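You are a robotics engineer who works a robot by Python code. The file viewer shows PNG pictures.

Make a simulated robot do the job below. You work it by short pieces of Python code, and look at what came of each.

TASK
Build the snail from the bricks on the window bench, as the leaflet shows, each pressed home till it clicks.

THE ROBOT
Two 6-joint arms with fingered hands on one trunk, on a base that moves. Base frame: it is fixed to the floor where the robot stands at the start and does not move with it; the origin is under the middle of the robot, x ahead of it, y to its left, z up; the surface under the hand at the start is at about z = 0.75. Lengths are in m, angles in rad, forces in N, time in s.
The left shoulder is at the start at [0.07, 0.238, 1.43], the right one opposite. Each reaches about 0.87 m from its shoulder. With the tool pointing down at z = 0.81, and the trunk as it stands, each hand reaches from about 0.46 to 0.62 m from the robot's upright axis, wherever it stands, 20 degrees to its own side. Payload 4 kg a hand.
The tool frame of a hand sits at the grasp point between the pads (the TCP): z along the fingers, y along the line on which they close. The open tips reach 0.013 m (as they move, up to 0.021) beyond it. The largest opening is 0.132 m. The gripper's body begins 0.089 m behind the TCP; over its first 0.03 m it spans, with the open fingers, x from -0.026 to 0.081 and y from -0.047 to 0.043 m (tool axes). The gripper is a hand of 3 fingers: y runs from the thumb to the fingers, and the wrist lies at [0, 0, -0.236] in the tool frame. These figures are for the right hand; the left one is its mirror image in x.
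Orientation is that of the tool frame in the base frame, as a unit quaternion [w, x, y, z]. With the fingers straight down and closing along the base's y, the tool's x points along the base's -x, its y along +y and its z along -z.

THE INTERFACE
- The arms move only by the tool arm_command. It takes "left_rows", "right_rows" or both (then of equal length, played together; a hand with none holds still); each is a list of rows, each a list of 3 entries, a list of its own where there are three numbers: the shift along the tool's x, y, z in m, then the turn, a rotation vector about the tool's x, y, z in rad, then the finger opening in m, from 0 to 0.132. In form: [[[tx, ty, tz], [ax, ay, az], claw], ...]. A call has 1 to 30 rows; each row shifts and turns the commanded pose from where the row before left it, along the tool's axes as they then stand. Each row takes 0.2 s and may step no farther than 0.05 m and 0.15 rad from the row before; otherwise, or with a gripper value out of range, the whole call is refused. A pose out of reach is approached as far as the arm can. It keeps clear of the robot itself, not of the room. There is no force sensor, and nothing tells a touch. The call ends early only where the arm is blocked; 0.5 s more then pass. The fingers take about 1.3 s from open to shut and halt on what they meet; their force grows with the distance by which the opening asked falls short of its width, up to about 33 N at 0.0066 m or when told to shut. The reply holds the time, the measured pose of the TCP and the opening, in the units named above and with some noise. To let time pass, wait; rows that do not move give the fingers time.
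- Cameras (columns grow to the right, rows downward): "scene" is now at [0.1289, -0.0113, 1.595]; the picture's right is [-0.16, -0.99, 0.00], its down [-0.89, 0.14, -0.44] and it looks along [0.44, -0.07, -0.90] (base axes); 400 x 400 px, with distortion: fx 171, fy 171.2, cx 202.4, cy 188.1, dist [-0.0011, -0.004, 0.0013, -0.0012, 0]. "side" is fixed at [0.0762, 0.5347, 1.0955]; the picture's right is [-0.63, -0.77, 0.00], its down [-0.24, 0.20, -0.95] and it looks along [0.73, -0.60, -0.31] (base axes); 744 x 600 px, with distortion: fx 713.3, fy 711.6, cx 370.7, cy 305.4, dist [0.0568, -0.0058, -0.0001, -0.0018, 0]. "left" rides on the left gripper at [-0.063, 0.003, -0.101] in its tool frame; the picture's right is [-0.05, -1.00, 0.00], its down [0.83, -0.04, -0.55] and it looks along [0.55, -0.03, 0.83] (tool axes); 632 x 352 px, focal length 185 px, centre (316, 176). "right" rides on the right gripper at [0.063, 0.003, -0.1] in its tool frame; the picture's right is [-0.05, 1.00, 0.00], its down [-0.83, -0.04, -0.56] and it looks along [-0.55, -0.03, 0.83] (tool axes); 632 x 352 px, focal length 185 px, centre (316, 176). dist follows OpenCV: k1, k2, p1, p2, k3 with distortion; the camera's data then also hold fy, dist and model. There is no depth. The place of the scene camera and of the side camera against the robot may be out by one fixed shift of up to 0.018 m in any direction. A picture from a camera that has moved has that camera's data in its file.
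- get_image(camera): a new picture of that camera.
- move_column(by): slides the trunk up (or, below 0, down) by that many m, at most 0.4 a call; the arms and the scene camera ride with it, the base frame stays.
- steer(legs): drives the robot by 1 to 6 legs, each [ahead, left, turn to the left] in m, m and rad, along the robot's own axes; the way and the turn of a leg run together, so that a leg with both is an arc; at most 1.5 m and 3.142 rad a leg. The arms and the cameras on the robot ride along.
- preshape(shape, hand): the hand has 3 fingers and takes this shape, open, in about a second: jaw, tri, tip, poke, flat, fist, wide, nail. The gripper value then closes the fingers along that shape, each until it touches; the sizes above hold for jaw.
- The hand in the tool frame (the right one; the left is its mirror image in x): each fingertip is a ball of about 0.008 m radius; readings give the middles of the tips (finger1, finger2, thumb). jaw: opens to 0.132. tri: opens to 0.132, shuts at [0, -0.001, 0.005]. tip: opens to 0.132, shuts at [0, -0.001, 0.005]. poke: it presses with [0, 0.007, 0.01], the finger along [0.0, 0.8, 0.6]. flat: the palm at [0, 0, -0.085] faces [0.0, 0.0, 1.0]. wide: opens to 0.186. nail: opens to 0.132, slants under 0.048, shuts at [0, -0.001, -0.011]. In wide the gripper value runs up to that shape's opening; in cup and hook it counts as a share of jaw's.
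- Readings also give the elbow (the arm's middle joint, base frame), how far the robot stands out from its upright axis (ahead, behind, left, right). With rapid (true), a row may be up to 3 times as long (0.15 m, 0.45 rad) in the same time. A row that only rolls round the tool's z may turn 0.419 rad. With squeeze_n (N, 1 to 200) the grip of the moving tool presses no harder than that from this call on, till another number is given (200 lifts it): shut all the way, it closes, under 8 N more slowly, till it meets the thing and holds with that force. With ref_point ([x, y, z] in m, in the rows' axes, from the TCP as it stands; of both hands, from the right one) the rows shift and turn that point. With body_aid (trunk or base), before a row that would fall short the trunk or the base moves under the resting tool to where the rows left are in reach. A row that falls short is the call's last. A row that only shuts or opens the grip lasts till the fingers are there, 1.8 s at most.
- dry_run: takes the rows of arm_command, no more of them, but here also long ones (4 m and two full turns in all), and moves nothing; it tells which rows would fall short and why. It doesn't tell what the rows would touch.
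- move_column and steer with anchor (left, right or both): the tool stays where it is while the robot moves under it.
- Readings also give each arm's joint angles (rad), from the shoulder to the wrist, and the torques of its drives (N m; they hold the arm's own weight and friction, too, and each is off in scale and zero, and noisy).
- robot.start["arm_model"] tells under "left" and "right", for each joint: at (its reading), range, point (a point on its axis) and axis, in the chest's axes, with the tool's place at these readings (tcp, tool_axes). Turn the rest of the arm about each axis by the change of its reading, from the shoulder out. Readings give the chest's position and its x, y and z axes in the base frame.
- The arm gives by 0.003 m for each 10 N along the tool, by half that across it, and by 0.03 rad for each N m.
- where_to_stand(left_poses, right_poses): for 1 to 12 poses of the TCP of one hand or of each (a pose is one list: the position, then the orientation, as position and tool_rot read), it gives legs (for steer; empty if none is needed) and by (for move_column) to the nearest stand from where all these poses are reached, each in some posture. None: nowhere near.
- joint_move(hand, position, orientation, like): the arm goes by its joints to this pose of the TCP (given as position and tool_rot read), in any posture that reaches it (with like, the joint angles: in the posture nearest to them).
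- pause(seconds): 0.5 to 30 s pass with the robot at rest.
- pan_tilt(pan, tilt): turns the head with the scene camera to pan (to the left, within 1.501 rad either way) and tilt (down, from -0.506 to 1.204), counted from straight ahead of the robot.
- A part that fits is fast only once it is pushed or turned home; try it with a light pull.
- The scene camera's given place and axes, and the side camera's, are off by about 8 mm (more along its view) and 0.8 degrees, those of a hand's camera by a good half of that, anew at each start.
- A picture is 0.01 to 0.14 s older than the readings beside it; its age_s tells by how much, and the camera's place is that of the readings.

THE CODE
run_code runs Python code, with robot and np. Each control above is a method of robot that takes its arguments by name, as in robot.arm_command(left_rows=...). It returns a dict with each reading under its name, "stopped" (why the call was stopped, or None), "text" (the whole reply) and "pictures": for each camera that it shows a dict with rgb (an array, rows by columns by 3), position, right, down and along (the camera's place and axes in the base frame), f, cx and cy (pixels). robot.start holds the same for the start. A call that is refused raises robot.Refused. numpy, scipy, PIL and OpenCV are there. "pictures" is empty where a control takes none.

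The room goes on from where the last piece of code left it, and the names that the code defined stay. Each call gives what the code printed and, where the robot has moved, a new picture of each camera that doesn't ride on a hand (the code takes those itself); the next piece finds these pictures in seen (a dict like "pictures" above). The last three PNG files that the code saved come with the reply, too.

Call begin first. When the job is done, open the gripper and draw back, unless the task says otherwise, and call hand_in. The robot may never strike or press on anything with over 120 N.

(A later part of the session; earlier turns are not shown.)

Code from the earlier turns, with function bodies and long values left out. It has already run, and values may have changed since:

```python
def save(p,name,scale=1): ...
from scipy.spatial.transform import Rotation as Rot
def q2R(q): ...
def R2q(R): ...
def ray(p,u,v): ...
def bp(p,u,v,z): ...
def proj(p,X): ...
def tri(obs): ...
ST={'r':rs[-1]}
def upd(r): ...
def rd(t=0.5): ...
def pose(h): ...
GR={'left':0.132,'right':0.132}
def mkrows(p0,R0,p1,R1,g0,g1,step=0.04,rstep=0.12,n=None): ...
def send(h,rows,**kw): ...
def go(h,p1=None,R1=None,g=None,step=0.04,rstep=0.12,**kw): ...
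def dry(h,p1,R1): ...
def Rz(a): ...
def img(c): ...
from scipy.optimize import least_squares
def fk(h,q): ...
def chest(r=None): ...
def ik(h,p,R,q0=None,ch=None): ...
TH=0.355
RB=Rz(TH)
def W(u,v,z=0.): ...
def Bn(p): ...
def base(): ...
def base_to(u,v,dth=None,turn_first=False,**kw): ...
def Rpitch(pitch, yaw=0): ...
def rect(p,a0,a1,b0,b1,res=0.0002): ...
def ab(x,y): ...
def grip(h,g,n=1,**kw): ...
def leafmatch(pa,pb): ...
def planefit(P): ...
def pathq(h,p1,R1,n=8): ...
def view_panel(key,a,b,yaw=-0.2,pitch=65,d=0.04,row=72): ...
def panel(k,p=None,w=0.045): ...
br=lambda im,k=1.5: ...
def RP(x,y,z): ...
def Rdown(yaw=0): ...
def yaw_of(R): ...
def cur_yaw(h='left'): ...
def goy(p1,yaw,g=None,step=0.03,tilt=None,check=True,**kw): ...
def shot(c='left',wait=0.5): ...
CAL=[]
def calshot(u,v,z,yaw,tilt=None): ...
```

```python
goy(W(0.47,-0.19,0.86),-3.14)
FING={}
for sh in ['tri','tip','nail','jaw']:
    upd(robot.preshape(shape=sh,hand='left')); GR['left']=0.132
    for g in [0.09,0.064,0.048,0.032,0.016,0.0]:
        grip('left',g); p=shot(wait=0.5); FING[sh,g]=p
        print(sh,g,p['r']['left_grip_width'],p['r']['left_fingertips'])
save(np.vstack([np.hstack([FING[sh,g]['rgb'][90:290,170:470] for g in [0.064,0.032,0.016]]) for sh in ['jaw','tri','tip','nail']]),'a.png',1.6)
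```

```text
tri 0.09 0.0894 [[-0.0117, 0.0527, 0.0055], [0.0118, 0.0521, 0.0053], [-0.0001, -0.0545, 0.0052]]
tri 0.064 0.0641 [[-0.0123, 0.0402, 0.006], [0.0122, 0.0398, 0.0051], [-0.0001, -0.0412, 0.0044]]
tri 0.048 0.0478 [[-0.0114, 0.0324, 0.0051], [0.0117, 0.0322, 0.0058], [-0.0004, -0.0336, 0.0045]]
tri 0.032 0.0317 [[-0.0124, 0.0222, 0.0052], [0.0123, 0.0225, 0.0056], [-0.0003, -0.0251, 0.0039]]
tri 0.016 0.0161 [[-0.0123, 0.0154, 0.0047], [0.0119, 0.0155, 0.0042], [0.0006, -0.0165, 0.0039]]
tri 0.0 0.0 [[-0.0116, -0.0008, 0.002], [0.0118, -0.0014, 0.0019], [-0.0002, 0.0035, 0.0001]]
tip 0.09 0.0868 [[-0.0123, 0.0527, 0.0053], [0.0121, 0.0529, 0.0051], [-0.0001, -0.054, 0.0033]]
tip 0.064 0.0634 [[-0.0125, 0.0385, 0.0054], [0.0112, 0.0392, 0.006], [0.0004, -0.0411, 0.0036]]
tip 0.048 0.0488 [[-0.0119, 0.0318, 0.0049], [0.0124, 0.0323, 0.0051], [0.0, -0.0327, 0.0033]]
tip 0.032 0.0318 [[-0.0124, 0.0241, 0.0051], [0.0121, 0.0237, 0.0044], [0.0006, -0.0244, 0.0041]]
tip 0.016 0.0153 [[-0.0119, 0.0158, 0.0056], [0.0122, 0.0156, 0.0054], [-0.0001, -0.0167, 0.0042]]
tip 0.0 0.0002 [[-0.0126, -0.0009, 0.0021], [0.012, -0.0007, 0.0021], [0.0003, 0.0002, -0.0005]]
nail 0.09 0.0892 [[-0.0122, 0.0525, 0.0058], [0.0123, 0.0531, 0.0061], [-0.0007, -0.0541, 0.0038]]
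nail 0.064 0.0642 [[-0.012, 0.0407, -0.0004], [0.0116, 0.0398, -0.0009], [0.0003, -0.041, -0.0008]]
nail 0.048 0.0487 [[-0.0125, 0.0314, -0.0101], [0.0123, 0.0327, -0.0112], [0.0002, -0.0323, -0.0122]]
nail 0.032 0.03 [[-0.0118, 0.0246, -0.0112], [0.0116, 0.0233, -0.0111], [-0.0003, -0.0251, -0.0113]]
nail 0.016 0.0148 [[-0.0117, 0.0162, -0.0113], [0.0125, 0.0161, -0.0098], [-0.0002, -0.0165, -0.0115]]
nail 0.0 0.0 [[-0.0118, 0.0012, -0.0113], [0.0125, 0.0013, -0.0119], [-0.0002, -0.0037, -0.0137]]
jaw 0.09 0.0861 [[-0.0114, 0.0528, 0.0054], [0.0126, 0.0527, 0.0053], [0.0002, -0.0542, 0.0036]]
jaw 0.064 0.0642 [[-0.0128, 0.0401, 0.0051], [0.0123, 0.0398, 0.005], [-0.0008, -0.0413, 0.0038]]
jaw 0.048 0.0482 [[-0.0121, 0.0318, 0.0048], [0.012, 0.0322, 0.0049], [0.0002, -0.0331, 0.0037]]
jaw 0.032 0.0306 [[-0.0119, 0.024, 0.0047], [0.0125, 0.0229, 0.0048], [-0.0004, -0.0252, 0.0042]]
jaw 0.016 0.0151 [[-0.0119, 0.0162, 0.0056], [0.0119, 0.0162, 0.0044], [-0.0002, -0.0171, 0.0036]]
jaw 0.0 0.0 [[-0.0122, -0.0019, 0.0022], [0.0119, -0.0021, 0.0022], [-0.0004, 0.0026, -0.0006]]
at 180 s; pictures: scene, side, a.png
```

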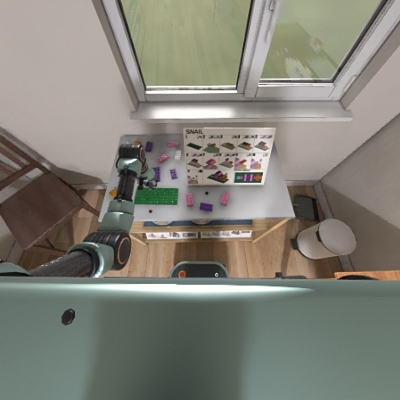

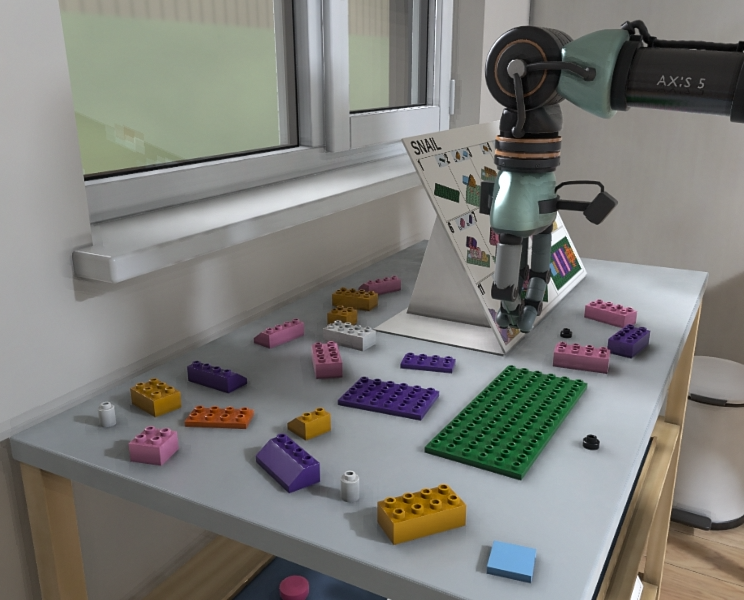

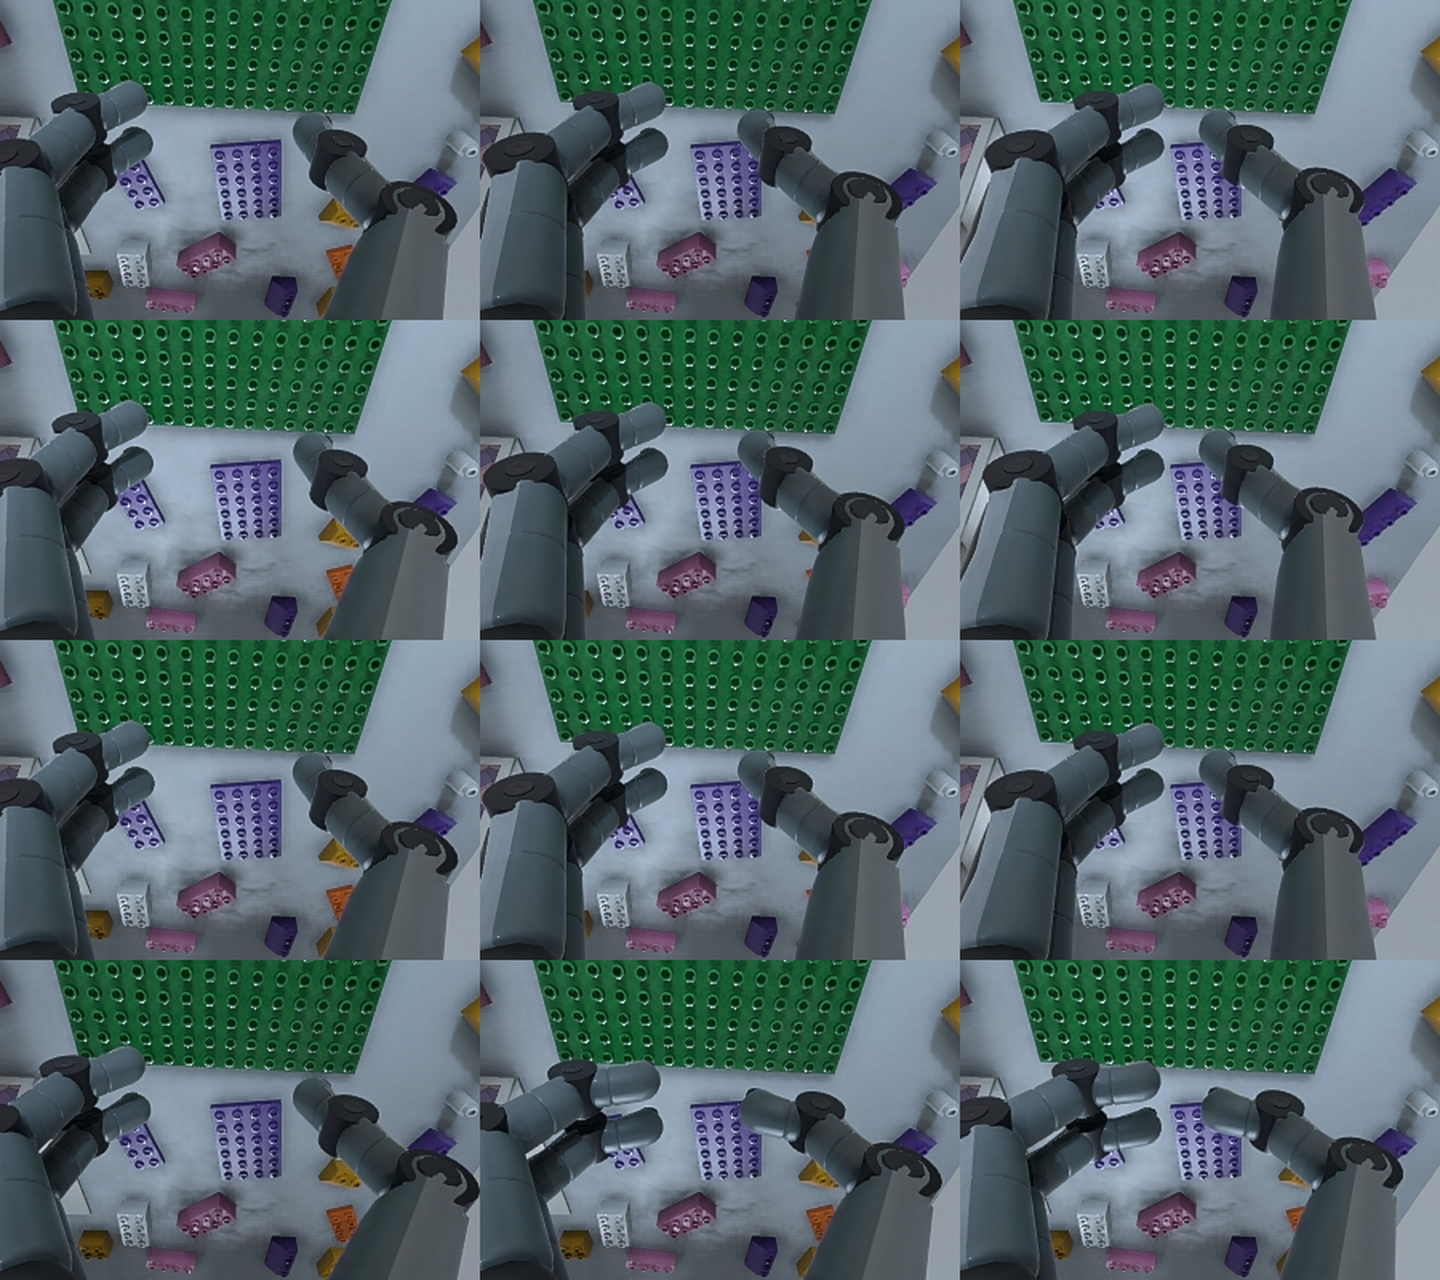

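```python
src='''
import numpy as np, cv2
from scipy.spatial.transform import Rotation as Rot
from scipy import ndimage
from PIL import Image
G=dict(P=0.016,H=0.0192,h=0.0064,rs=0.0048,ri=0.003,hs=0.0036,cl=0.0002,lip=0.004,rr=0.0078)
def mkT(R,t):
    T=np.eye(4);T[:3,:3]=R;T[:3,3]=t;return T
def Tz(x,y,z,a=0): return mkT(Rot.from_rotvec([0,0,a]).as_matrix(),[x,y,z])
def dT(d): return mkT(Rot.from_rotvec(d[3:6]).as_matrix(),d[:3])
def ap(T,X): return X@T[:3,:3].T+T[:3,3]
inv=np.linalg.inv
class Part:
    def __init__(s,name,kind,nx,ny,thin=False):
        s.name,s.kind,s.nx,s.ny,s.thin=name,kind,nx,ny,thin; s.T=np.eye(4); s.build()
    def build(s):
        P=G['P']; a=s.nx*P/2-G['cl']; b=s.ny*P/2-G['cl']; h=s.h=G['h'] if s.thin else G['H']; s.a,s.b=a,b
        st=[((i-(s.nx-1)/2)*P,(j-(s.ny-1)/2)*P) for i in range(s.nx) for j in range(s.ny)]
        if s.kind=='tile': st=[]
        if s.kind=='slope': st=[q for q in st if q[0]>0]
        s.studs=np.array(st).reshape(-1,2)
        s.E=[]
        if s.kind=='round':
            an=np.arange(12)*np.pi/6
            s.N=np.r_[np.c_[np.cos(an),np.sin(an),0*an],[[0,0,1],[0,0,-1]]]; s.D=np.r_[np.ones(12)*G['rr']*0.97,h,0]
            return
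        pr=[(-a,0),(a,0),(a,h),(-a,h)] if s.kind!='slope' else [(-a,0),(a,0),(a,h),(0,h),(-a,G['lip'])]
        n=len(pr);N=[];D=[]
        for k in range(n):
            (x0,z0),(x1,z1)=pr[k],pr[(k+1)%n]; v=np.array([z1-z0,0,-(x1-x0)]);v/=np.linalg.norm(v);N.append(v);D.append(v@[x0,0,z0])
        N+=[np.array([0,1.,0]),np.array([0,-1.,0])];D+=[b,b]; s.N=np.array(N);s.D=np.array(D)
        for k in range(n):
            (x0,z0),(x1,z1)=pr[k],pr[(k+1)%n]
            s.E.append((np.array([x0,-b,z0]),np.array([x0,b,z0]),k,(k-1)%n))
            s.E.append((np.array([x0,b,z0]),np.array([x1,b,z1]),k,n))
            s.E.append((np.array([x0,-b,z0]),np.array([x1,-b,z1]),k,n+1))
    def samples(s,c,ds=0.0015):
        # c: camera in the part's frame. kinds: 0 outline, 1 crease, 2 stud hole, 3 stud rim
        X=[];Tg=[];K=[]
        fr=s.N@c-s.D; fr=fr/np.linalg.norm(c)
        for p0,p1,f0,f1 in s.E:
            v0,v1=fr[f0]>0,fr[f1]>0
            if not(v0 or v1): continue
            L=np.linalg.norm(p1-p0)
            if L<0.003: continue
            t=(p1-p0)/L; q=np.linspace(0.0012,L-0.0012,max(2,int((L-0.0024)/ds)+1))
            X.append(p0+q[:,None]*t);Tg.append(np.tile(t,(len(q),1)));K.append(np.full(len(q),1 if(v0 and v1) else 0))
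        def circ(cx,cy,z,r,n,k,sel=None):
            an=np.arange(n)*2*np.pi/n; nn=np.c_[np.cos(an),np.sin(an),0*an]; x=np.array([cx,cy,z])+r*nn; t=np.c_[-np.sin(an),np.cos(an),0*an]
            kk=np.full(n,k); front=((c-x)*nn).sum(1)>0
            if sel=='front': x,t,kk=x[front],t[front],kk[front]
            if sel=='top': kk=np.where(front,1,0)
            X.append(x);Tg.append(t);K.append(kk)
        if s.kind=='round':
            r=G['rr']; circ(0,0,s.h,r,32,0,'top'); circ(0,0,0,r,32,0,'front')
            d=np.hypot(c[0],c[1])
            if d>r*1.5:
                for sg in(-1,1):
                    an=np.arctan2(c[1],c[0])+sg*np.arccos(r/d); q=np.arange(0.001,s.h-0.0005,0.001)
                    X.append(np.c_[0*q+r*np.cos(an),0*q+r*np.sin(an),q]);Tg.append(np.tile([0,0,1.],(len(q),1)));K.append(np.zeros(len(q),int))
        for x,y in s.studs:
            circ(x,y,s.h+G['hs'],G['ri'],10,2); circ(x,y,s.h+G['hs'],G['rs'],12,3)
        return np.vstack(X),np.vstack(Tg),np.concatenate(K)
    def blocks(s,Xw,cw,T,grow=0.0):
        Ti=inv(T);X=ap(Ti,Xw);c=ap(Ti,cw);d=c-X;L=np.linalg.norm(d,axis=1);d=d/L[:,None]
        num=(s.D+grow-0.00015)[None]-X@s.N.T; den=d@s.N.T
        with np.errstate(divide='ignore',invalid='ignore'):
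            t=num/den
        t1=np.where(den>0,t,np.inf).min(1);t0=np.maximum(np.where(den<0,t,-np.inf).max(1),0.0)
        hit=(t1>t0)&(t0<L)
        if len(s.studs):
            for z in (s.h+G['hs']-0.0002,s.h+G['hs']*0.5,s.h+0.0003):
                tt=(z-X[:,2])/d[:,2]; q=X[:,:2]+d[:,:2]*tt[:,None]
                dd=((q[:,None]-s.studs[None])**2).sum(2).min(1)
                hit|=(tt>0)&(dd<(G['rs']+0.0005)**2)
        return hit
def camT(p): return mkT(np.c_[p['right'],p['down'],p['along']],p['position'])
def ortho(T):
    U,_,Vt=np.linalg.svd(T[:3,:3]);T=T.copy();T[:3,:3]=U@Vt;return T
class View:
    def __init__(s,p,corr=None,f=None,mask=None):
        s.p=p;s.T0=ortho(camT(p));s.T=s.T0@(np.eye(4) if corr is None else corr)
        s.f=f or p['f'];s.fy=s.f*p.get('fy',p['f'])/p['f'];s.cx=p['cx'];s.cy=p['cy'];s.dist=p.get('dist');s.mask=mask
        s.im=cv2.GaussianBlur(p['rgb'].astype(np.float32),(0,0),0.55)
    def pc(s,Xc,f=None):
        x=Xc[:,0]/Xc[:,2];y=Xc[:,1]/Xc[:,2]
        if s.dist is not None:
            k1,k2,p1,p2,k3=s.dist;r2=x*x+y*y;c=1+k1*r2+k2*r2**2+k3*r2**3
            x,y=x*c+2*p1*x*y+p2*(r2+2*x*x),y*c+p1*(r2+2*y*y)+2*p2*x*y
        k=1 if f is None else f/s.f
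        return np.c_[s.cx+s.f*k*x,s.cy+s.fy*k*y]
    def pj(s,X): return s.pc(ap(inv(s.T),np.atleast_2d(X)))
    def bp(s,u,v,z):
        if s.dist is not None:
            x,y=cv2.undistortPoints(np.array([[[u,v]]],float),np.array([[s.f,0,s.cx],[0,s.fy,s.cy],[0,0,1]]),np.array(s.dist,float))[0,0]
        else: x,y=(u-s.cx)/s.f,(v-s.cy)/s.fy
        d=s.T[:3,:3]@[x,y,1];o=s.T[:3,3];return o+d*(z-o[2])/d[2]
def visible(V,items,occ=(),kinds=(0,1,2,3)):
    # items, occ: lists of (part, world T)
    c=V.T[:3,3];X=[];Tg=[];K=[];I=[]
    for n,(pt,T) in enumerate(items):
        x,t,k=pt.samples(ap(inv(T),c));m=np.isin(k,kinds);X.append(ap(T,x[m]));Tg.append(t[m]@T[:3,:3].T);K.append(k[m]);I.append(np.full(m.sum(),n))
    X=np.vstack(X);Tg=np.vstack(Tg);K=np.concatenate(K);I=np.concatenate(I)
    zc=ap(inv(V.T),X)[:,2];uv=V.pj(X);Hh,Ww=V.im.shape[:2]
    ok=(zc>0.02)&(uv[:,0]>4)&(uv[:,0]<Ww-5)&(uv[:,1]>4)&(uv[:,1]<Hh-5)
    X,Tg,K,I,uv=X[ok],Tg[ok],K[ok],I[ok],uv[ok]
    ok=np.ones(len(X),bool)
    if V.mask is not None: ok&=~V.mask[np.round(uv[:,1]).astype(int),np.round(uv[:,0]).astype(int)]
    for pt,T in list(items):
        if ok.any(): ok[ok]&=~pt.blocks(X[ok],c,T)
    for pt,T in list(occ):
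        if ok.any(): ok[ok]&=~pt.blocks(X[ok],c,T,0.0008)
    X,Tg,K,I,uv=X[ok],Tg[ok],K[ok],I[ok],uv[ok]
    t2=V.pj(X+Tg*1e-4)-uv; ln=np.linalg.norm(t2,axis=1)+1e-12; t2/=ln[:,None]
    n2=np.c_[-t2[:,1],t2[:,0]]
    # for circles point the normal outward
    out=V.pj(X+np.cross(Tg,[0,0,1.])*1e-4)-uv; n2*=np.where((out*n2).sum(1)<0,-1,1)[:,None]
    return X,K,I,uv,t2,n2
def measure(V,uv,t2,n2,K,rad=2.5):
    ss=np.arange(-rad-0.75,rad+0.76,0.25)
    pr=0
    for o in(-1,0,1):
        oo=np.where(K>=2,0.4*o,o*1.0)
        q=uv[:,None]+n2[:,None]*ss[None,:,None]+(t2*oo[:,None])[:,None]
        pr=pr+cv2.remap(V.im,q[...,0].astype(np.float32),q[...,1].astype(np.float32),cv2.INTER_CUBIC,borderMode=cv2.BORDER_REPLICATE)/3
    g=pr[:,4:]-pr[:,:-4];s=ss[2:-2]
    lum=g.sum(2)/1.732; ch=np.sqrt(np.maximum((g**2).sum(2)-lum**2,0))
    m=np.sqrt(lum**2+(2*ch)**2)
    m=np.where((K==2)[:,None],np.maximum(lum,0),m); m=np.where((K==3)[:,None],np.maximum(-lum,0),m)
    pk=(m[:,1:-1]>=m[:,:-2])&(m[:,1:-1]>m[:,2:])
    sc=np.where(pk,m[:,1:-1]*np.exp(-0.5*(s[1:-1]/(0.9*rad))**2),0)
    j=sc.argmax(1)+1;r=np.arange(len(j));a,b,c=m[r,j-1],m[r,j],m[r,j+1]
    d=s[j]+0.25*0.5*(a-c)/np.minimum(a-2*b+c,-1e-6)
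    st=np.where(sc.max(1)>0,b,0)
    w=np.clip((st-3)/12,0,1)
    return np.where(w>0,d,0),w
KW=np.array([1.0,0.6,0.6,0.25])
def collect(V,items,occ,rad,kinds=(0,1,2,3)):
    X,K,I,uv,t2,n2=visible(V,items,occ,kinds)
    if len(X)==0: return None
    d,w=measure(V,uv,t2,n2,K,rad)
    return dict(X=X,K=K,I=I,uv=uv,n=n2,d=d,w=w*KW[K],m=uv+n2*d[:,None])
def fit(Vs,items,T,dof=(0,1,5),occ=(),rads=(6,4,3,2,2,1.5,1.5),prior=None,pre=None):
    # items: (part, T within the body). T: body pose; pre: per view transform ahead of T
    T=T.copy();T00=T.copy();dof=list(dof);pre=pre or [np.eye(4)]*len(Vs)
    for rad in rads:
        Js=[];ds=[];ws=[]
        for V,A in zip(Vs,pre):
            Tw=A@T
            o=collect(V,[(p,Tw@t) for p,t in items],occ,rad,(0,1) if rad>3.5 else (0,1,2,3))
            if o is None: continue
            Xl=ap(inv(Tw),o['X']);J=[]
            for k in dof:
                e=np.zeros(6);e[k]=1e-5;J.append(((V.pj(ap(Tw@dT(e),Xl))-o['uv'])*o['n']).sum(1)/1e-5)
            Js.append(np.array(J).T);ds.append(o['d']);ws.append(o['w'])
        J=np.vstack(Js);d=np.concatenate(ds);w=np.concatenate(ws);x=np.zeros(len(dof))
        pw=np.zeros(6) if prior is None else 1/np.array(prior,float)**2
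        E=inv(T00)@T; e0=np.r_[E[:3,3],Rot.from_matrix(E[:3,:3]).as_rotvec()][dof]; Pm=np.diag(pw[dof]+1e-3)
        sc=max(0.45,rad*0.25)
        for it in range(8):
            r=d-J@x; ww=w/(1+(r/(sc*(2 if it<2 else 1)))**2)
            A_=J.T@(J*ww[:,None]); x=np.linalg.solve(A_+Pm,J.T@(ww*d)-Pm@e0)
        e=np.zeros(6);e[dof]=x;T=T@dT(e)
    r=d-J@x
    info=dict(n=len(d),inl=round(float(((np.abs(r)<0.7)&(w>0)).mean()),2),med=round(float(np.median(np.abs(r[w>0]))),2),sd=np.sqrt(np.diag(inv(A_+Pm))))
    return T,info
def overlay(V,items,occ=(),box=None,scale=5,gain=1.0,pad=12,kinds=(0,1,2)):
    X,K,I,uv,t2,n2=visible(V,items,occ,kinds)
    Hh,Ww=V.im.shape[:2]
    if box is None: box=[int(max(0,uv[:,0].min()-pad)),int(max(0,uv[:,1].min()-pad)),int(min(Ww,uv[:,0].max()+pad)),int(min(Hh,uv[:,1].max()+pad))]
    x0,y0,x1,y1=box
    im=cv2.resize(np.clip(V.p['rgb'][y0:y1,x0:x1].astype(float)*gain,0,255).astype(np.uint8),None,fx=scale,fy=scale,interpolation=cv2.INTER_CUBIC)
    cols=[(255,0,0),(0,255,255),(255,255,0),(255,128,255)]
    for (u,v),k in zip(uv,K):
        cv2.circle(im,(int(((u-x0+0.5)*scale-0.5)*16),int(((v-y0+0.5)*scale-0.5)*16)),16,cols[k],-1,cv2.LINE_AA,4)
    return im
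def tile(ims,cols=None):
    cols=cols or len(ims);h=max(i.shape[0] for i in ims);w=max(i.shape[1] for i in ims)
    rows=(len(ims)+cols-1)//cols;o=np.zeros((h*rows,w*cols,3),np.uint8)
    for n,i in enumerate(ims): o[n//cols*h:n//cols*h+i.shape[0],n%cols*w:n%cols*w+i.shape[1]]=i
    return o
'''
open('vis.py','w').write(src); exec(src)
def fmask(g,grow=3):
    # picture mask of the left hand's fingers and palm for an opening g (jaw)
    m=np.zeros((352,632),np.uint8)
    gs=[0.0,0.016,0.032,0.064,0.132]
    I=lambda vals:np.array([np.interp(g,gs,[v[k] for v in vals]) for k in range(3)])
    ch=[[[(300,152,13),(286,154,13),(274,154,13),(249,153,13),(199,151,14)],[(270,155,13),(257,155,14),(243,155,14),(218,155,15),(181,157,16)],[(220,183,21),(211,184,22),(200,185,23),(176,189,24),(164,193,26)],[(175,310,48)]*5],
        [[(298,181,11),(286,181,11),(276,181,11),(254,180,11),(209,178,11)],[(270,190,13),(260,190,13),(250,190,13),(228,190,13),(204,192,12)],[(235,225,14),(228,225,14),(220,225,14),(205,225,14),(200,235,16)],[(205,310,30)]*5],
        [[(318,170,12),(331,171,12),(343,171,12),(365,172,12),(411,175,13)],[(340,177,15),(350,178,15),(361,179,16),(381,181,16),(424,184,17)],[(388,207,21),(399,209,22),(411,211,23),(428,216,24),(430,222,25)],[(402,325,42)]*5]]
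    for f in ch:
        c=[I(v) for v in f]
        for a,b in zip(c[:-1],c[1:]):
            for s in np.linspace(0,1,25):
                q=a+(b-a)*s; cv2.circle(m,(int(q[0]),int(q[1])),int(q[2]+grow),1,-1)
    m[308:,90:470]=1
    return m>0
ims=[]
for p in [CAL[2],FING['jaw',0.064],FING['jaw',0.032],FING['jaw',0.016]]:
    im=p['rgb'].copy(); cs,_=cv2.findContours(fmask(p['r']['left_grip_width']).astype(np.uint8),cv2.RETR_LIST,cv2.CHAIN_APPROX_NONE); cv2.drawContours(im,cs,-1,(255,0,0),1); ims.append(im[110:,110:490])
save(tile(ims,2),'a.png',1.8)
GP=Part('green','box',14,6,True); GP.T=mkT(Rz(TH-np.pi/2),W(0.47,-0.186,0.75))
VS=[View(p,mask=fmask(0.132)) for p in CAL]
FT=[]
for V in VS:
    T,info=fit([V],[(GP,np.eye(4))],GP.T,dof=(0,1,5),rads=(16,12,8,5))
    T,info=fit([V],[(GP,np.eye(4))],T,dof=range(6),rads=(6,4,3,2,2,1.5),prior=[.01,.01,.005,.03,.03,.1])
    FT.append(T); E=inv(GP.T)@T; print(E[:3,3]*1000,Rot.from_matrix(E[:3,:3]).as_rotvec(),info['n'],info['inl'],info['med'])
save(overlay(VS[2],[(GP,FT[2])],scale=4),'b.png')
```

```text
[ 2.085  -7.9758 -9.0182] [ 0.0081 -0.0002 -0.0023] 2424 0.94 0.22
[ 2.5131 -7.5125 -8.5681] [ 0.01   -0.0027 -0.002 ] 2317 0.92 0.24
[-7.3574 -0.4799  3.7421] [ 0.0071 -0.0012 -0.0017] 2018 0.27 0.61
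[ 5.1287 -8.8453 -8.2857] [ 0.0135 -0.     -0.0009] 1989 0.92 0.22
[11.6595 -7.165  -7.6187] [ 0.009   0.0027 -0.0018] 2128 0.92 0.24
[-2.1457 -1.3577 -7.8815] [ 0.0104 -0.0044 -0.0035] 2138 0.91 0.24
[-0.2595  5.1136 -7.8731] [-0.0044 -0.0042 -0.0026] 1768 0.9 0.29
[-0.8415  6.1946 -8.3475] [-0.0033 -0.0018 -0.0019] 2075 0.93 0.24
[ 3.6601  8.3155 -7.424 ] [-0.0144  0.0017 -0.0004] 2045 0.92 0.27
[12.751   7.5036 -8.7498] [-0.0063  0.0032 -0.0013] 2232 0.9 0.26
[13.0355  8.4961 -8.7993] [-0.0121  0.0017 -0.0018] 2270 0.96 0.18
[15.7838  1.8729 -7.8244] [-0.0137  0.0016 -0.0039] 1987 0.9 0.24
[11.8462  4.2115 -8.4546] [-0.0109  0.0025 -0.003 ] 2140 0.98 0.2
[12.6624  8.7778 -5.5685] [-0.0091  0.002  -0.0015] 2390 0.9 0.26
[ 9.3885  6.9461 -9.6942] [-0.0091  0.0008 -0.0012] 2275 0.92 0.23
[14.8828  8.3955 -6.7413] [-0.0083  0.0038 -0.0029] 2320 0.93 0.22
[12.1457  6.5455 -8.2866] [-0.0105  0.0018 -0.0008] 2159 0.96 0.21
at 180 s; pictures: a.png, b.png
```

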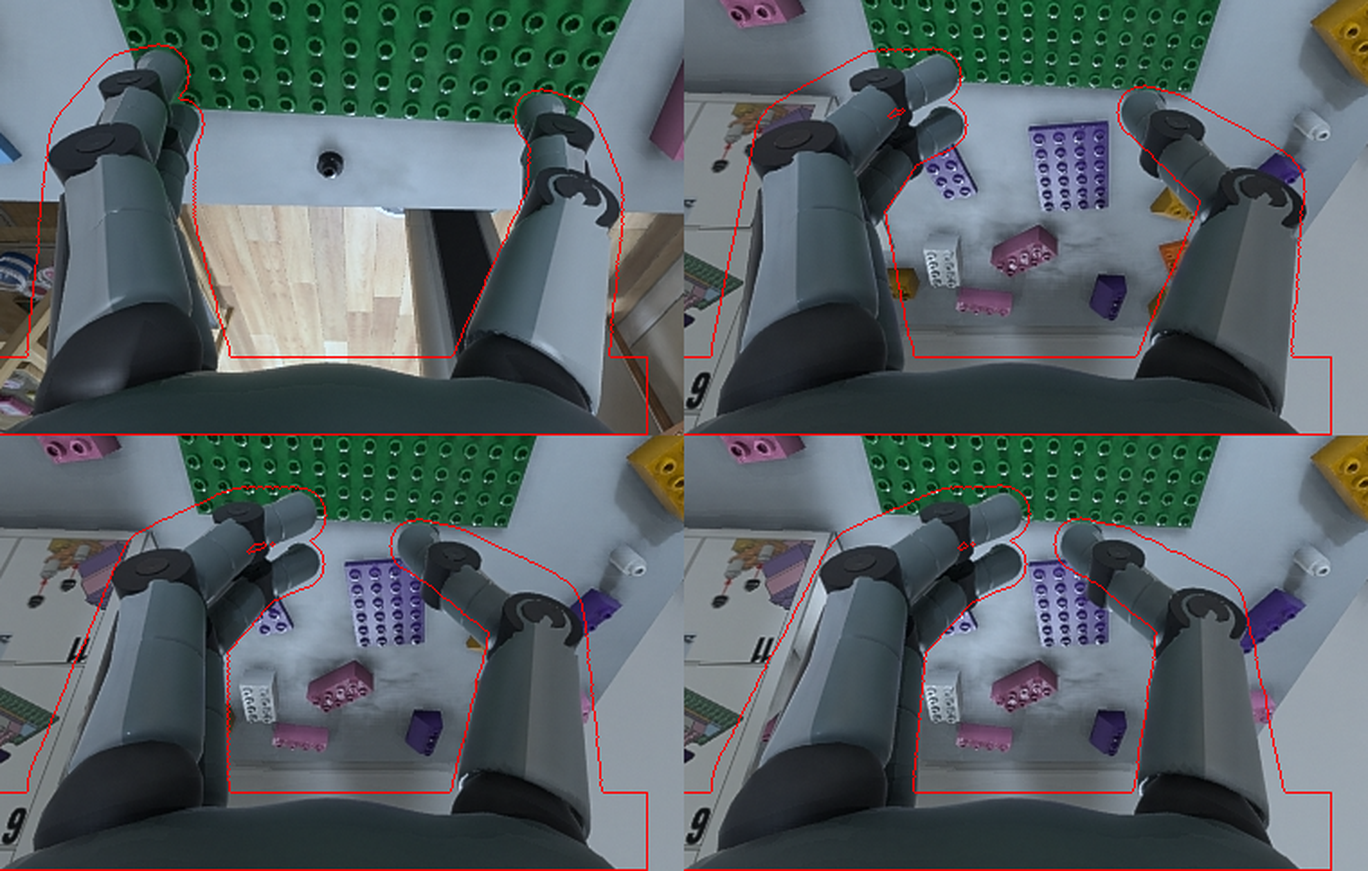

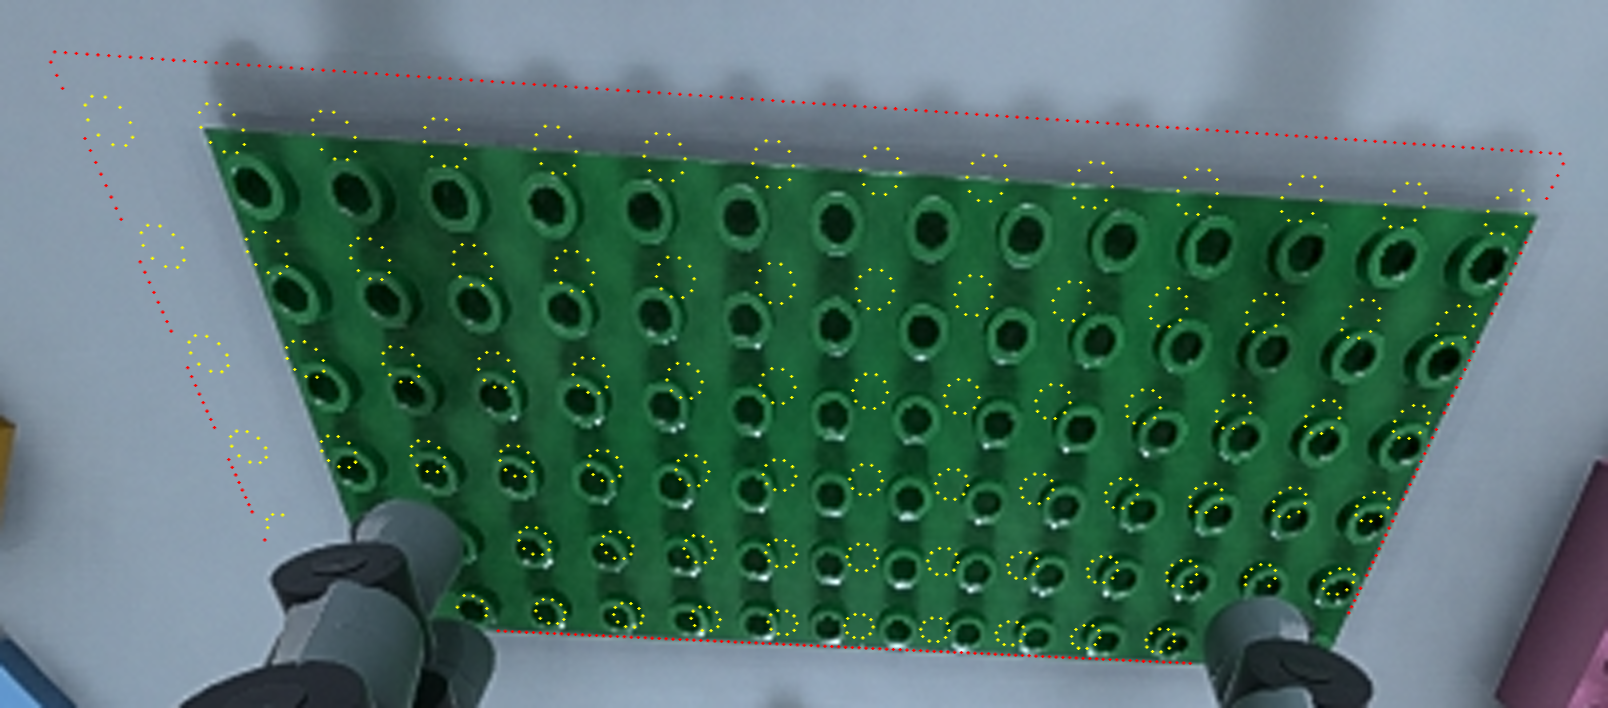

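```python
I4=np.eye(4)
FT[2],info=fit([VS[2]],[(GP,I4)],FT[1],dof=range(6),rads=(6,4,3,2,2,1.5)); print(info)
def setG(**k): G.update(k); GP.build()
# inner geometry: f, centre, stud height, radii, with a free pose per view
def refine_geo():
    A=np.zeros((8,8));b=np.zeros(8);tot=0;N=0
    for n,V in enumerate(VS):
        FT[n],_=fit([V],[(GP,I4)],FT[n],dof=range(6),rads=(1.5,))
        T=FT[n];o=collect(V,[(GP,T)],(),1.5);Xl=ap(inv(T),o['X']);K=o['K']
        dn=lambda X2:((V.pj(X2)-o['uv'])*o['n']).sum(1)
        Jp=np.array([dn(ap(T@dT(np.eye(6)[k]*1e-5),Xl))/1e-5 for k in range(6)]).T
        st=GP.studs[((Xl[:,None,:2]-GP.studs[None])**2).sum(2).argmin(1)]; rad=np.c_[Xl[:,:2]-st,0*K]; rad/=np.linalg.norm(rad,axis=1)[:,None]
        ez=np.array([0,0,1.]); ol=np.c_[np.sign(Xl[:,0])*(np.abs(Xl[:,0])>GP.a-1e-6),np.sign(Xl[:,1])*(np.abs(Xl[:,1])>GP.b-1e-6),0*K]
        D=[(K>=2)[:,None]*ez,(K==2)[:,None]*rad,(K==3)[:,None]*rad,-(Xl[:,2]<1e-6).astype(float)[:,None]*ez,-((K<2)[:,None]*ol)]
        Jg=[dn(ap(T,Xl+1e-5*d))/1e-5*1e-3 for d in D]
        Jg+=[((o['uv']-[V.cx,V.cy])/V.f*o['n']).sum(1),o['n'][:,0],o['n'][:,1]]; Jg=np.array(Jg).T
        w=o['w']/(1+(o['d']/0.45)**2)
        Hpp=Jp.T@(Jp*w[:,None]);Hpg=Jp.T@(Jg*w[:,None]);M=np.linalg.solve(Hpp,Hpg)
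        Jr=Jg-Jp@M;A+=Jr.T@(Jr*w[:,None]);b+=Jr.T@(w*o['d']);tot+=np.median(np.abs(o['d']))
    return np.linalg.solve(A,b),tot/len(VS)
CAMK=np.array([184.8,316,176.])
for it in range(5):
    x,m=refine_geo()
    setG(hs=G['hs']+x[0]*1e-3,ri=G['ri']+x[1]*1e-3,rs=G['rs']+x[2]*1e-3,h=G['h']+x[3]*1e-3,cl=G['cl']+x[4]*1e-3); CAMK+=x[5:]
    for V in VS: V.f=V.fy=CAMK[0];V.cx,V.cy=CAMK[1:]
    print(m,{k:round(v*1000,2) for k,v in G.items()},CAMK)
save(overlay(VS[2],[(GP,FT[2])],scale=4,kinds=(0,1,2,3)),'b.png')
```

```text
{'n': 2211, 'inl': 0.89, 'med': 0.27, 'sd': array([0.0001, 0.    , 0.0001, 0.0025, 0.0012, 0.0005])}
0.2327401208663907 {'P': 16.0, 'H': 19.2, 'h': np.float64(6.4), 'rs': np.float64(4.65), 'ri': np.float64(2.83), 'hs': np.float64(4.11), 'cl': np.float64(0.34), 'lip': 4.0, 'rr': 7.8} [182.4676 315.5845 174.1259]
0.21831194933175163 {'P': 16.0, 'H': 19.2, 'h': np.float64(6.39), 'rs': np.float64(4.61), 'ri': np.float64(2.79), 'hs': np.float64(4.23), 'cl': np.float64(0.37), 'lip': 4.0, 'rr': 7.8} [182.2534 315.5438 173.8846]
0.14200429990887642 {'P': 16.0, 'H': 19.2, 'h': np.float64(6.38), 'rs': np.float64(4.62), 'ri': np.float64(2.79), 'hs': np.float64(4.19), 'cl': np.float64(0.37), 'lip': 4.0, 'rr': 7.8} [181.8068 315.5245 173.5477]
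0.13721019665108009 {'P': 16.0, 'H': 19.2, 'h': np.float64(6.38), 'rs': np.float64(4.62), 'ri': np.float64(2.78), 'hs': np.float64(4.17), 'cl': np.float64(0.38), 'lip': 4.0, 'rr': 7.8} [181.743  315.5282 173.4896]
0.13677097791258028 {'P': 16.0, 'H': 19.2, 'h': np.float64(6.37), 'rs': np.float64(4.62), 'ri': np.float64(2.78), 'hs': np.float64(4.17), 'cl': np.float64(0.38), 'lip': 4.0, 'rr': 7.8} [181.7165 315.5298 173.4711]
at 180 s; pictures: b.png
```

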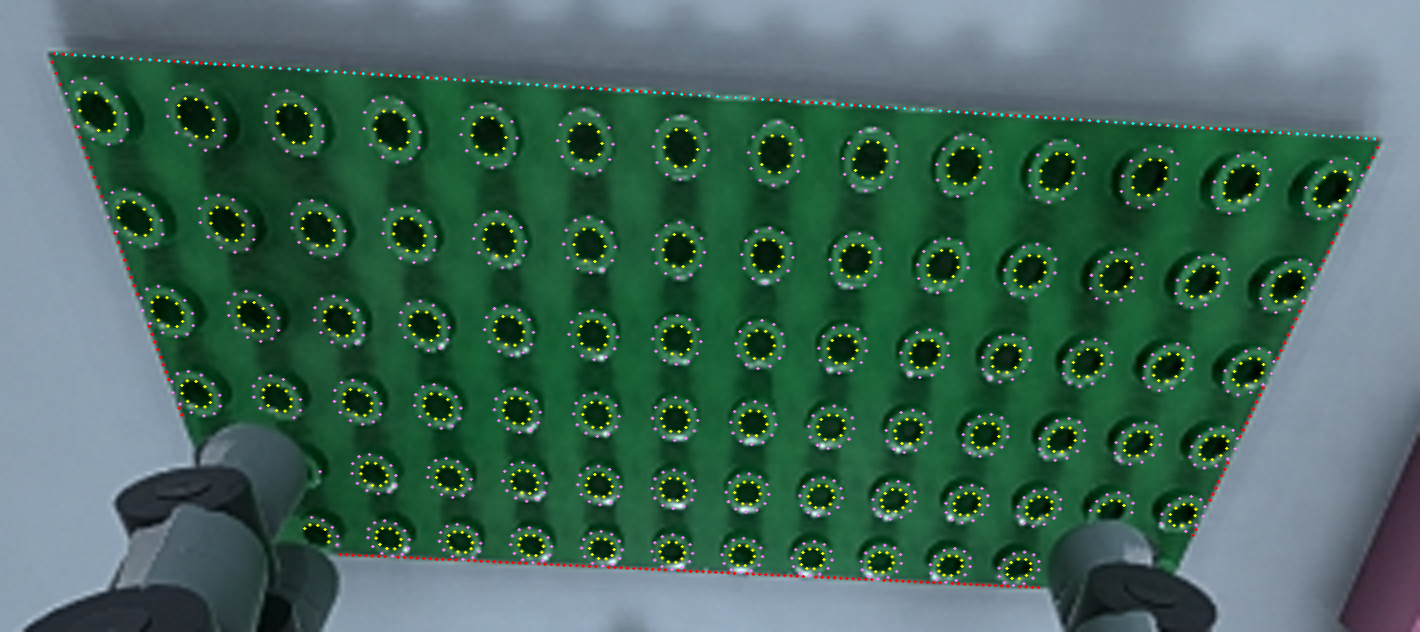

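```python
def vec(T): return np.r_[T[:3,3],Rot.from_matrix(T[:3,:3]).as_rotvec()]
Cn=[inv(FT[n])@VS[n].T for n in range(len(VS))]
def res(x,full=False):
    corr=dT(x[:6]);Tp=GP.T@dT(x[6:12]);out=[]
    for V,C in zip(VS,Cn):
        C=C.copy();C[:3,3]*=1+x[12]
        out.append(vec(inv(Tp)@V.T0@corr@inv(C)))
    out=np.array(out)
    return out if full else (out*[1,1,1,.1,.1,.1]).ravel()
sol=least_squares(res,np.zeros(13),x_scale=0.01); x=sol.x
print('corr',x[:6],'plate',x[6:12],'scale',x[12])
print(res(x,True)*1000)
# nominal mount from readings
def toolT(r,h='left'): return mkT(q2R(r[h+'_tool_rot']),r[h+'_position'])
Ms=np.array([vec(inv(toolT(V.p['r']))@V.T0) for V in VS]); print(Ms.mean(0),Ms.std(0))
```

```text
corr [ 0.0056 -0.0017 -0.0098  0.007  -0.0009 -0.0017] plate [ 0.007  -0.0002  0.0006 -0.0009  0.0006 -0.0006] scale 0.01117891879139407
[[ 0.4499 -0.1751 -0.3296 -2.7414  0.186  -0.4082]
 [ 0.8862  0.0409 -0.4252  0.5593 -1.9787 -0.2912]
 [ 0.0835 -0.9865 -0.3657 -0.807  -2.0711  0.2066]
 [-0.9826  0.396  -0.2193  2.9466 -1.2596  0.052 ]
 [-0.1615  0.7053  0.5408  0.3778 -1.8217  0.2565]
 [-0.2775  0.0398  0.0087 -1.8555 -1.0597 -0.5523]
 [ 0.1657  0.0354  0.0186 -1.315   0.3152 -0.0246]
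 [-0.3999  1.0654  0.0982 -1.8047  2.7707  0.5978]
 [-1.5354 -0.3262  0.5811 -0.6102  3.0453  0.5925]
 [ 0.5539  0.2318 -0.8625  3.096   0.9274  0.2061]
 [ 1.0017  0.6415  0.1037 -0.0119 -0.416  -0.0214]
 [ 0.2099  0.4665  0.2334 -0.5958 -1.1181 -0.2623]
 [-0.4268 -0.4435  1.4786 -2.4238  0.4383 -1.0103]
 [ 0.4629 -0.8816 -0.2386  1.6475 -0.0954 -0.3378]
 [-0.4465 -0.286  -0.563   3.1722  2.6538  1.138 ]
 [ 0.147   1.1568 -0.5763  2.6373 -1.2846 -1.8755]
 [ 0.2694 -1.6806  0.5171 -2.2713  0.7682  1.7342]]
[-0.0626  0.0032 -0.1013 -0.4524  0.4761 -1.5708] [0.001  0.0008 0.0009 0.0013 0.0018 0.001 ]
at 180 s; pictures: none, as the robot has not moved
```

```python
MN=dT(Ms.mean(0))
def he(Ts,sc=True):
    def res(x,full=False):
        corr=dT(x[:6]);Tp=GP.T@dT(x[6:12]);out=[]
        for T0,C in zip(Ts,Cn):
            C=C.copy();C[:3,3]*=1+x[12]*sc
            Ta=T0@corr; Tb=Tp@C
            out.append(np.r_[Ta[:3,3]-Tb[:3,3],Rot.from_matrix(Ta[:3,:3]@Tb[:3,:3].T).as_rotvec()])
        out=np.array(out)
        return out if full else (out*[1,1,1,.3,.3,.3]).ravel()
    s=least_squares(res,np.zeros(13),x_scale=0.01); print(s.x, res(s.x,True).std(0)*1000); return s.x
xa=he([V.T0 for V in VS]); xb=he([toolT(V.p['r'])@MN for V in VS])
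def fkT(r,h='left'):
    pp,RR,_,_=fk(h,r[h+'_joint angles']); cp,cR=chest(r); return ortho(mkT(cR@RR,cR@pp+cp))
xc=he([fkT(V.p['r'])@MN for V in VS])
Tav=[V.T0@dT(0.5*vec(inv(V.T0)@toolT(V.p['r'])@MN)) for V in VS]
xd=he(Tav); xe=he(Tav,False)
```

```text
[ 0.0059 -0.0024 -0.0085  0.0079 -0.0029 -0.0006  0.007  -0.0002 -0.0013 -0.001   0.0005 -0.0027  0.0128] [0.6647 0.5324 0.5807 1.27   1.7426 0.8143]
[ 0.0057 -0.0033 -0.0074  0.0079 -0.002  -0.0019  0.0073 -0.     -0.0031 -0.0013  0.0005 -0.001   0.0148] [0.7471 0.5885 0.7007 1.8683 1.7576 0.9959]
[ 0.0056 -0.004  -0.0064  0.0086 -0.0028 -0.0004  0.0075 -0.0024 -0.0017  0.0015  0.001  -0.0028  0.0126] [0.4176 0.9223 0.5155 1.365  1.3155 0.814 ]
[ 0.0058 -0.0029 -0.0079  0.0079 -0.0025 -0.0012  0.0072 -0.0001 -0.0022 -0.0011  0.0005 -0.0019  0.0138] [0.5618 0.4068 0.4486 1.3625 1.6761 0.7791]
[ 0.0057 -0.0028 -0.0066  0.0079 -0.0025 -0.0012  0.007  -0.     -0.0006 -0.0012  0.0005 -0.0019  0.    ] [0.5618 0.3277 0.8001 1.3585 1.6785 0.7801]
at 180 s; pictures: none, as the robot has not moved
```

```python
OBS=[]
for n,V in enumerate(VS):
    o=collect(V,[(GP,FT[n])],(),1.5); k=o['w']>0.05; o={a:b[k] for a,b in o.items()}; o['Xl']=ap(inv(FT[n]),o['X']); o['w']=o['w']/(1+(o['d']/0.4)**2); OBS.append(o)
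from scipy.sparse import lil_matrix
def bundle(free):
    # g: corr6, plate6, f, aspect, cx, cy, k1, scale, dhs, k2
    g0=np.r_[xe[:12],184.8,1,315.5,175.5,0,1,0,0]; free=list(range(12))+free; nv=len(VS)
    def rv(g,d,n):
        o=OBS[n];Tc=Tav[n]@dT(g[:6])@dT(d);Tp=GP.T@dT(g[6:12])
        Xl=o['Xl'].copy();Xl[:,2]+=g[18]*(o['K']>=2)
        Xc=ap(inv(Tc)@Tp,Xl*g[17]);x=Xc[:,0]/Xc[:,2];y=Xc[:,1]/Xc[:,2];r2=x*x+y*y;c=1+g[16]*r2+g[19]*r2*r2
        uv=np.c_[g[14]+g[12]*x*c,g[15]+g[12]*g[13]*y*c]
        return np.r_[((uv-o['m'])*o['n']).sum(1)*np.sqrt(o['w'])/0.6,d[:3]/0.0005,d[3:]/0.0013]
    g=g0.copy();D=np.zeros((nv,6));nf=len(free)
    for it in range(6):
        A=np.zeros((nf+6*nv,)*2);b=np.zeros(nf+6*nv);cost=0
        for n in range(nv):
            r=rv(g,D[n],n);J=[]
            for k in free: e=np.zeros(20);e[k]=1e-6;J.append((rv(g+e,D[n],n)-r)/1e-6)
            for k in range(6): e=np.zeros(6);e[k]=1e-6;J.append((rv(g,D[n]+e,n)-r)/1e-6)
            J=np.array(J).T;ix=np.r_[np.arange(nf),nf+6*n+np.arange(6)];A[np.ix_(ix,ix)]+=J.T@J;b[ix]-=J.T@r;cost+=r@r
        x=np.linalg.solve(A,b);g[free]+=x[:nf];D+=x[nf:].reshape(nv,6)
    print(free[12:],'cost',round(cost),g[:12],'\n   ',g[12:],'sd',np.sqrt(np.diag(inv(A)))[[0,1,2,8]+list(range(12,nf))],D.std(0)*1000); return g
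ga=bundle([18]); gb=bundle([12,14,15,18]); gc=bundle([12,14,15,17,18]); gd=bundle([12,13,14,15,16,18]); ge=bundle([12,13,14,15,16,17,18,19])
```

```text
[18] cost 1626 [ 0.0057 -0.0018 -0.0114 -0.0024 -0.0028 -0.0011  0.007   0.      0.0008 -0.0007  0.0003 -0.0021] 
    [184.8   1.  315.5 175.5   0.    1.    0.    0. ] sd [0.0002 0.0006 0.0009 0.001  0.    ] [0.3188 0.3015 0.4247 0.565  0.4539 0.573 ]
[12, 14, 15, 18] cost 1597 [ 0.0057 -0.0021 -0.0093  0.003  -0.0023 -0.0016  0.007  -0.      0.0005 -0.0007  0.0004 -0.0015] 
    [183.215    1.     315.541  174.4145   0.       1.       0.       0.    ] sd [0.0002 0.0006 0.001  0.001  0.3092 0.0884 0.2063 0.    ] [0.3136 0.3038 0.5929 0.6352 0.4588 0.6162]
[12, 14, 15, 17, 18] cost 1586 [ 0.0057 -0.0022 -0.0097  0.0042 -0.0023 -0.0016  0.0071 -0.0001 -0.0007 -0.0007  0.0004 -0.0015] 
    [182.8175   1.     315.5321 174.1602   0.       1.0098   0.       0.    ] sd [0.0002 0.0006 0.001  0.0011 0.3325 0.0884 0.2203 0.003  0.    ] [0.3042 0.3283 0.4865 0.7632 0.5148 0.6343]
[12, 13, 14, 15, 16, 18] cost 1568 [ 0.0057 -0.0008 -0.0106  0.0016 -0.0024 -0.0017  0.007  -0.      0.0008 -0.0008  0.0005 -0.0014] 
    [184.0862   0.9968 315.504  175.5362   0.0019   1.       0.0001   0.    ] sd [0.0002 0.0007 0.001  0.0011 0.3586 0.0009 0.0883 0.4162 0.0005 0.    ] [0.3091 0.3178 0.4652 0.6438 0.4754 0.7591]
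[12, 13, 14, 15, 16, 17, 18, 19] cost 1567 [ 0.0057 -0.0011 -0.0106  0.0023 -0.0024 -0.0018  0.0071 -0.0001  0.0003 -0.0007  0.0005 -0.0013] 
    [183.8449   0.9974 315.5003 175.2421   0.0013   1.0035   0.0001   0.0004] sd [0.0002 0.0008 0.001  0.0012 0.4539 0.0011 0.0885 0.5374 0.0013 0.0037 0.     0.0009] [0.3033 0.3343 0.4513 0.6716 0.4973 0.7309]
at 180 s; pictures: none, as the robot has not moved
```

```python
CORR=dT(gd[:6]); MC=MN@CORR; print(vec(MC))
def mkV(p,g=None,grow=3):
    r=p['r']; T0=ortho(camT(p)); Ta=T0@dT(0.5*vec(inv(T0)@toolT(r)@MN))
    V=View(p,mask=fmask(r['left_grip_width'] if g is None else g,grow)); V.T=Ta@CORR; V.tool=V.T@inv(MC)
    V.f=gd[12];V.fy=gd[12]*gd[13];V.cx=gd[14];V.cy=gd[15];V.dist=[gd[16],0,0,0,0]; return V
setG(h=0.0064,hs=0.0042,rs=0.0046,ri=0.0028,cl=0.00035)
GP.T=GP.T@dT(gd[6:12]); print('plate',Bn(GP.T[:3,3]))
ims=[]
for p,g in [(CAL[2],0.132),(FING['jaw',0.032],0.031),(FING['nail',0.032],0.031)]:
    V=mkV(p); im=cv2.resize(p['rgb'],None,fx=4,fy=4,interpolation=cv2.INTER_CUBIC)
    for f in p['r']['left_fingertips']:
        Xc=ap(inv(MC),np.array([f])); d=Xc[0]/np.linalg.norm(Xc); e1=np.cross(d,[0,1,0]);e1/=np.linalg.norm(e1);e2=np.cross(d,e1)
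        an=np.linspace(0,2*np.pi,40)[:,None]
        for u,v in V.pc(Xc+0.008*(np.cos(an)*e1+np.sin(an)*e2)): cv2.circle(im,(int(u*4+2),int(v*4+2)),1,(255,0,0),-1)
    ims.append(im[500:820,680:1760])
save(tile(ims,1),'a.png')
VS=[mkV(p) for p in CAL]
SV=View(img('side'))
T,info=fit([SV],[(GP,I4)],GP.T,dof=(0,1,5),rads=(12,8,5,4)); T,info=fit([SV],[(GP,I4)],T,dof=range(6),rads=(4,3,2,1.5,1.5),prior=[.01,.01,.01,.015,.015,.02]); print(info,vec(inv(GP.T)@T))
SCORR=inv(SV.T0)@GP.T@inv(T)@SV.T0; SV.T=SV.T0@SCORR; print(vec(SCORR))
spec=dict(tile=('tile',2,2,1,511,557),y4a=('box',4,2,0,421,505),wra=('round',1,1,0,350,478),psa=('slope',2,4,0,290,455),ys=('slope',2,2,0,312,417),sp3=('box',3,2,0,154,438),org=('box',2,4,1,219,415),y3=('box',3,2,0,156,391),wrb=('round',1,1,0,107,407),psb=('slope',2,4,0,214,370),ksa=('slope',2,4,0,282,327),k4a=('box',2,4,0,327,351),w4=('box',2,4,0,349,330),y2=('box',2,2,0,342,312),y4b=('box',4,2,0,355,294),ksb=('slope',2,4,0,382,283),p46=('box',6,4,1,388,396),p24=('box',2,4,1,428,361),bka=('round',1,1,1,591,440),bkb=('round',1,1,1,566,331),k4b=('box',2,4,0,582,351),k4c=('box',2,4,0,610,307),sp4=('box',2,4,0,629,336))
PT={}
ZT=GP.T[2,3]
for k,(kind,nx,ny,th,u,v) in spec.items():
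    pt=Part(k,kind,nx,ny,bool(th)); X=SV.bp(u,v,ZT+pt.h); pt.T=Tz(X[0],X[1],ZT,0); PT[k]=pt; print(k,Bn(X)[:2].round(3),end='; ')
U,Vv=np.meshgrid(np.arange(0.92,0.33,-0.0008),np.arange(0.16,-0.72,-0.0008),indexing='ij')
X=np.stack([U.ravel(),Vv.ravel(),0*U.ravel()+ZT+0.019],1)@RB.T; uv=SV.pj(X).astype(np.float32)
save(cv2.remap(SV.p['rgb'],uv[:,0].reshape(U.shape),uv[:,1].reshape(U.shape),cv2.INTER_CUBIC),'b.png')
```

```text
[-0.0695 -0.0022 -0.1097 -0.4535  0.4726 -1.572 ]
plate [ 0.47   -0.193   0.7508]
{'n': 2408, 'inl': 0.88, 'med': 0.24, 'sd': array([0.0009, 0.0003, 0.0005, 0.0018, 0.0011, 0.0009])} [-0.0091  0.0006 -0.0019  0.0014 -0.0056 -0.0027]
[ 0.0076 -0.0085  0.0067 -0.0056 -0.0031  0.0007]
tile [0.391 0.03 ]; y4a [0.469 0.023]; wra [0.539 0.018]; psa [0.605 0.013]; ys [ 0.63  -0.057]; sp3 [0.734 0.051]; org [ 0.731 -0.032]; y3 [ 0.809 -0.023]; wrb [0.823 0.029]; psb [ 0.794 -0.095]; ksa [ 0.813 -0.249]; k4a [ 0.714 -0.208]; w4 [ 0.73  -0.284]; y2 [ 0.777 -0.341]; y4b [ 0.806 -0.422]; ksb [ 0.799 -0.494]; p46 [ 0.601 -0.159]; p24 [ 0.606 -0.27 ]; bka [ 0.385 -0.174]; bkb [ 0.49  -0.459]; k4b [ 0.445 -0.366]; k4c [ 0.456 -0.554]; sp4 [ 0.407 -0.447];
at 180 s; pictures: a.png, b.png
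```

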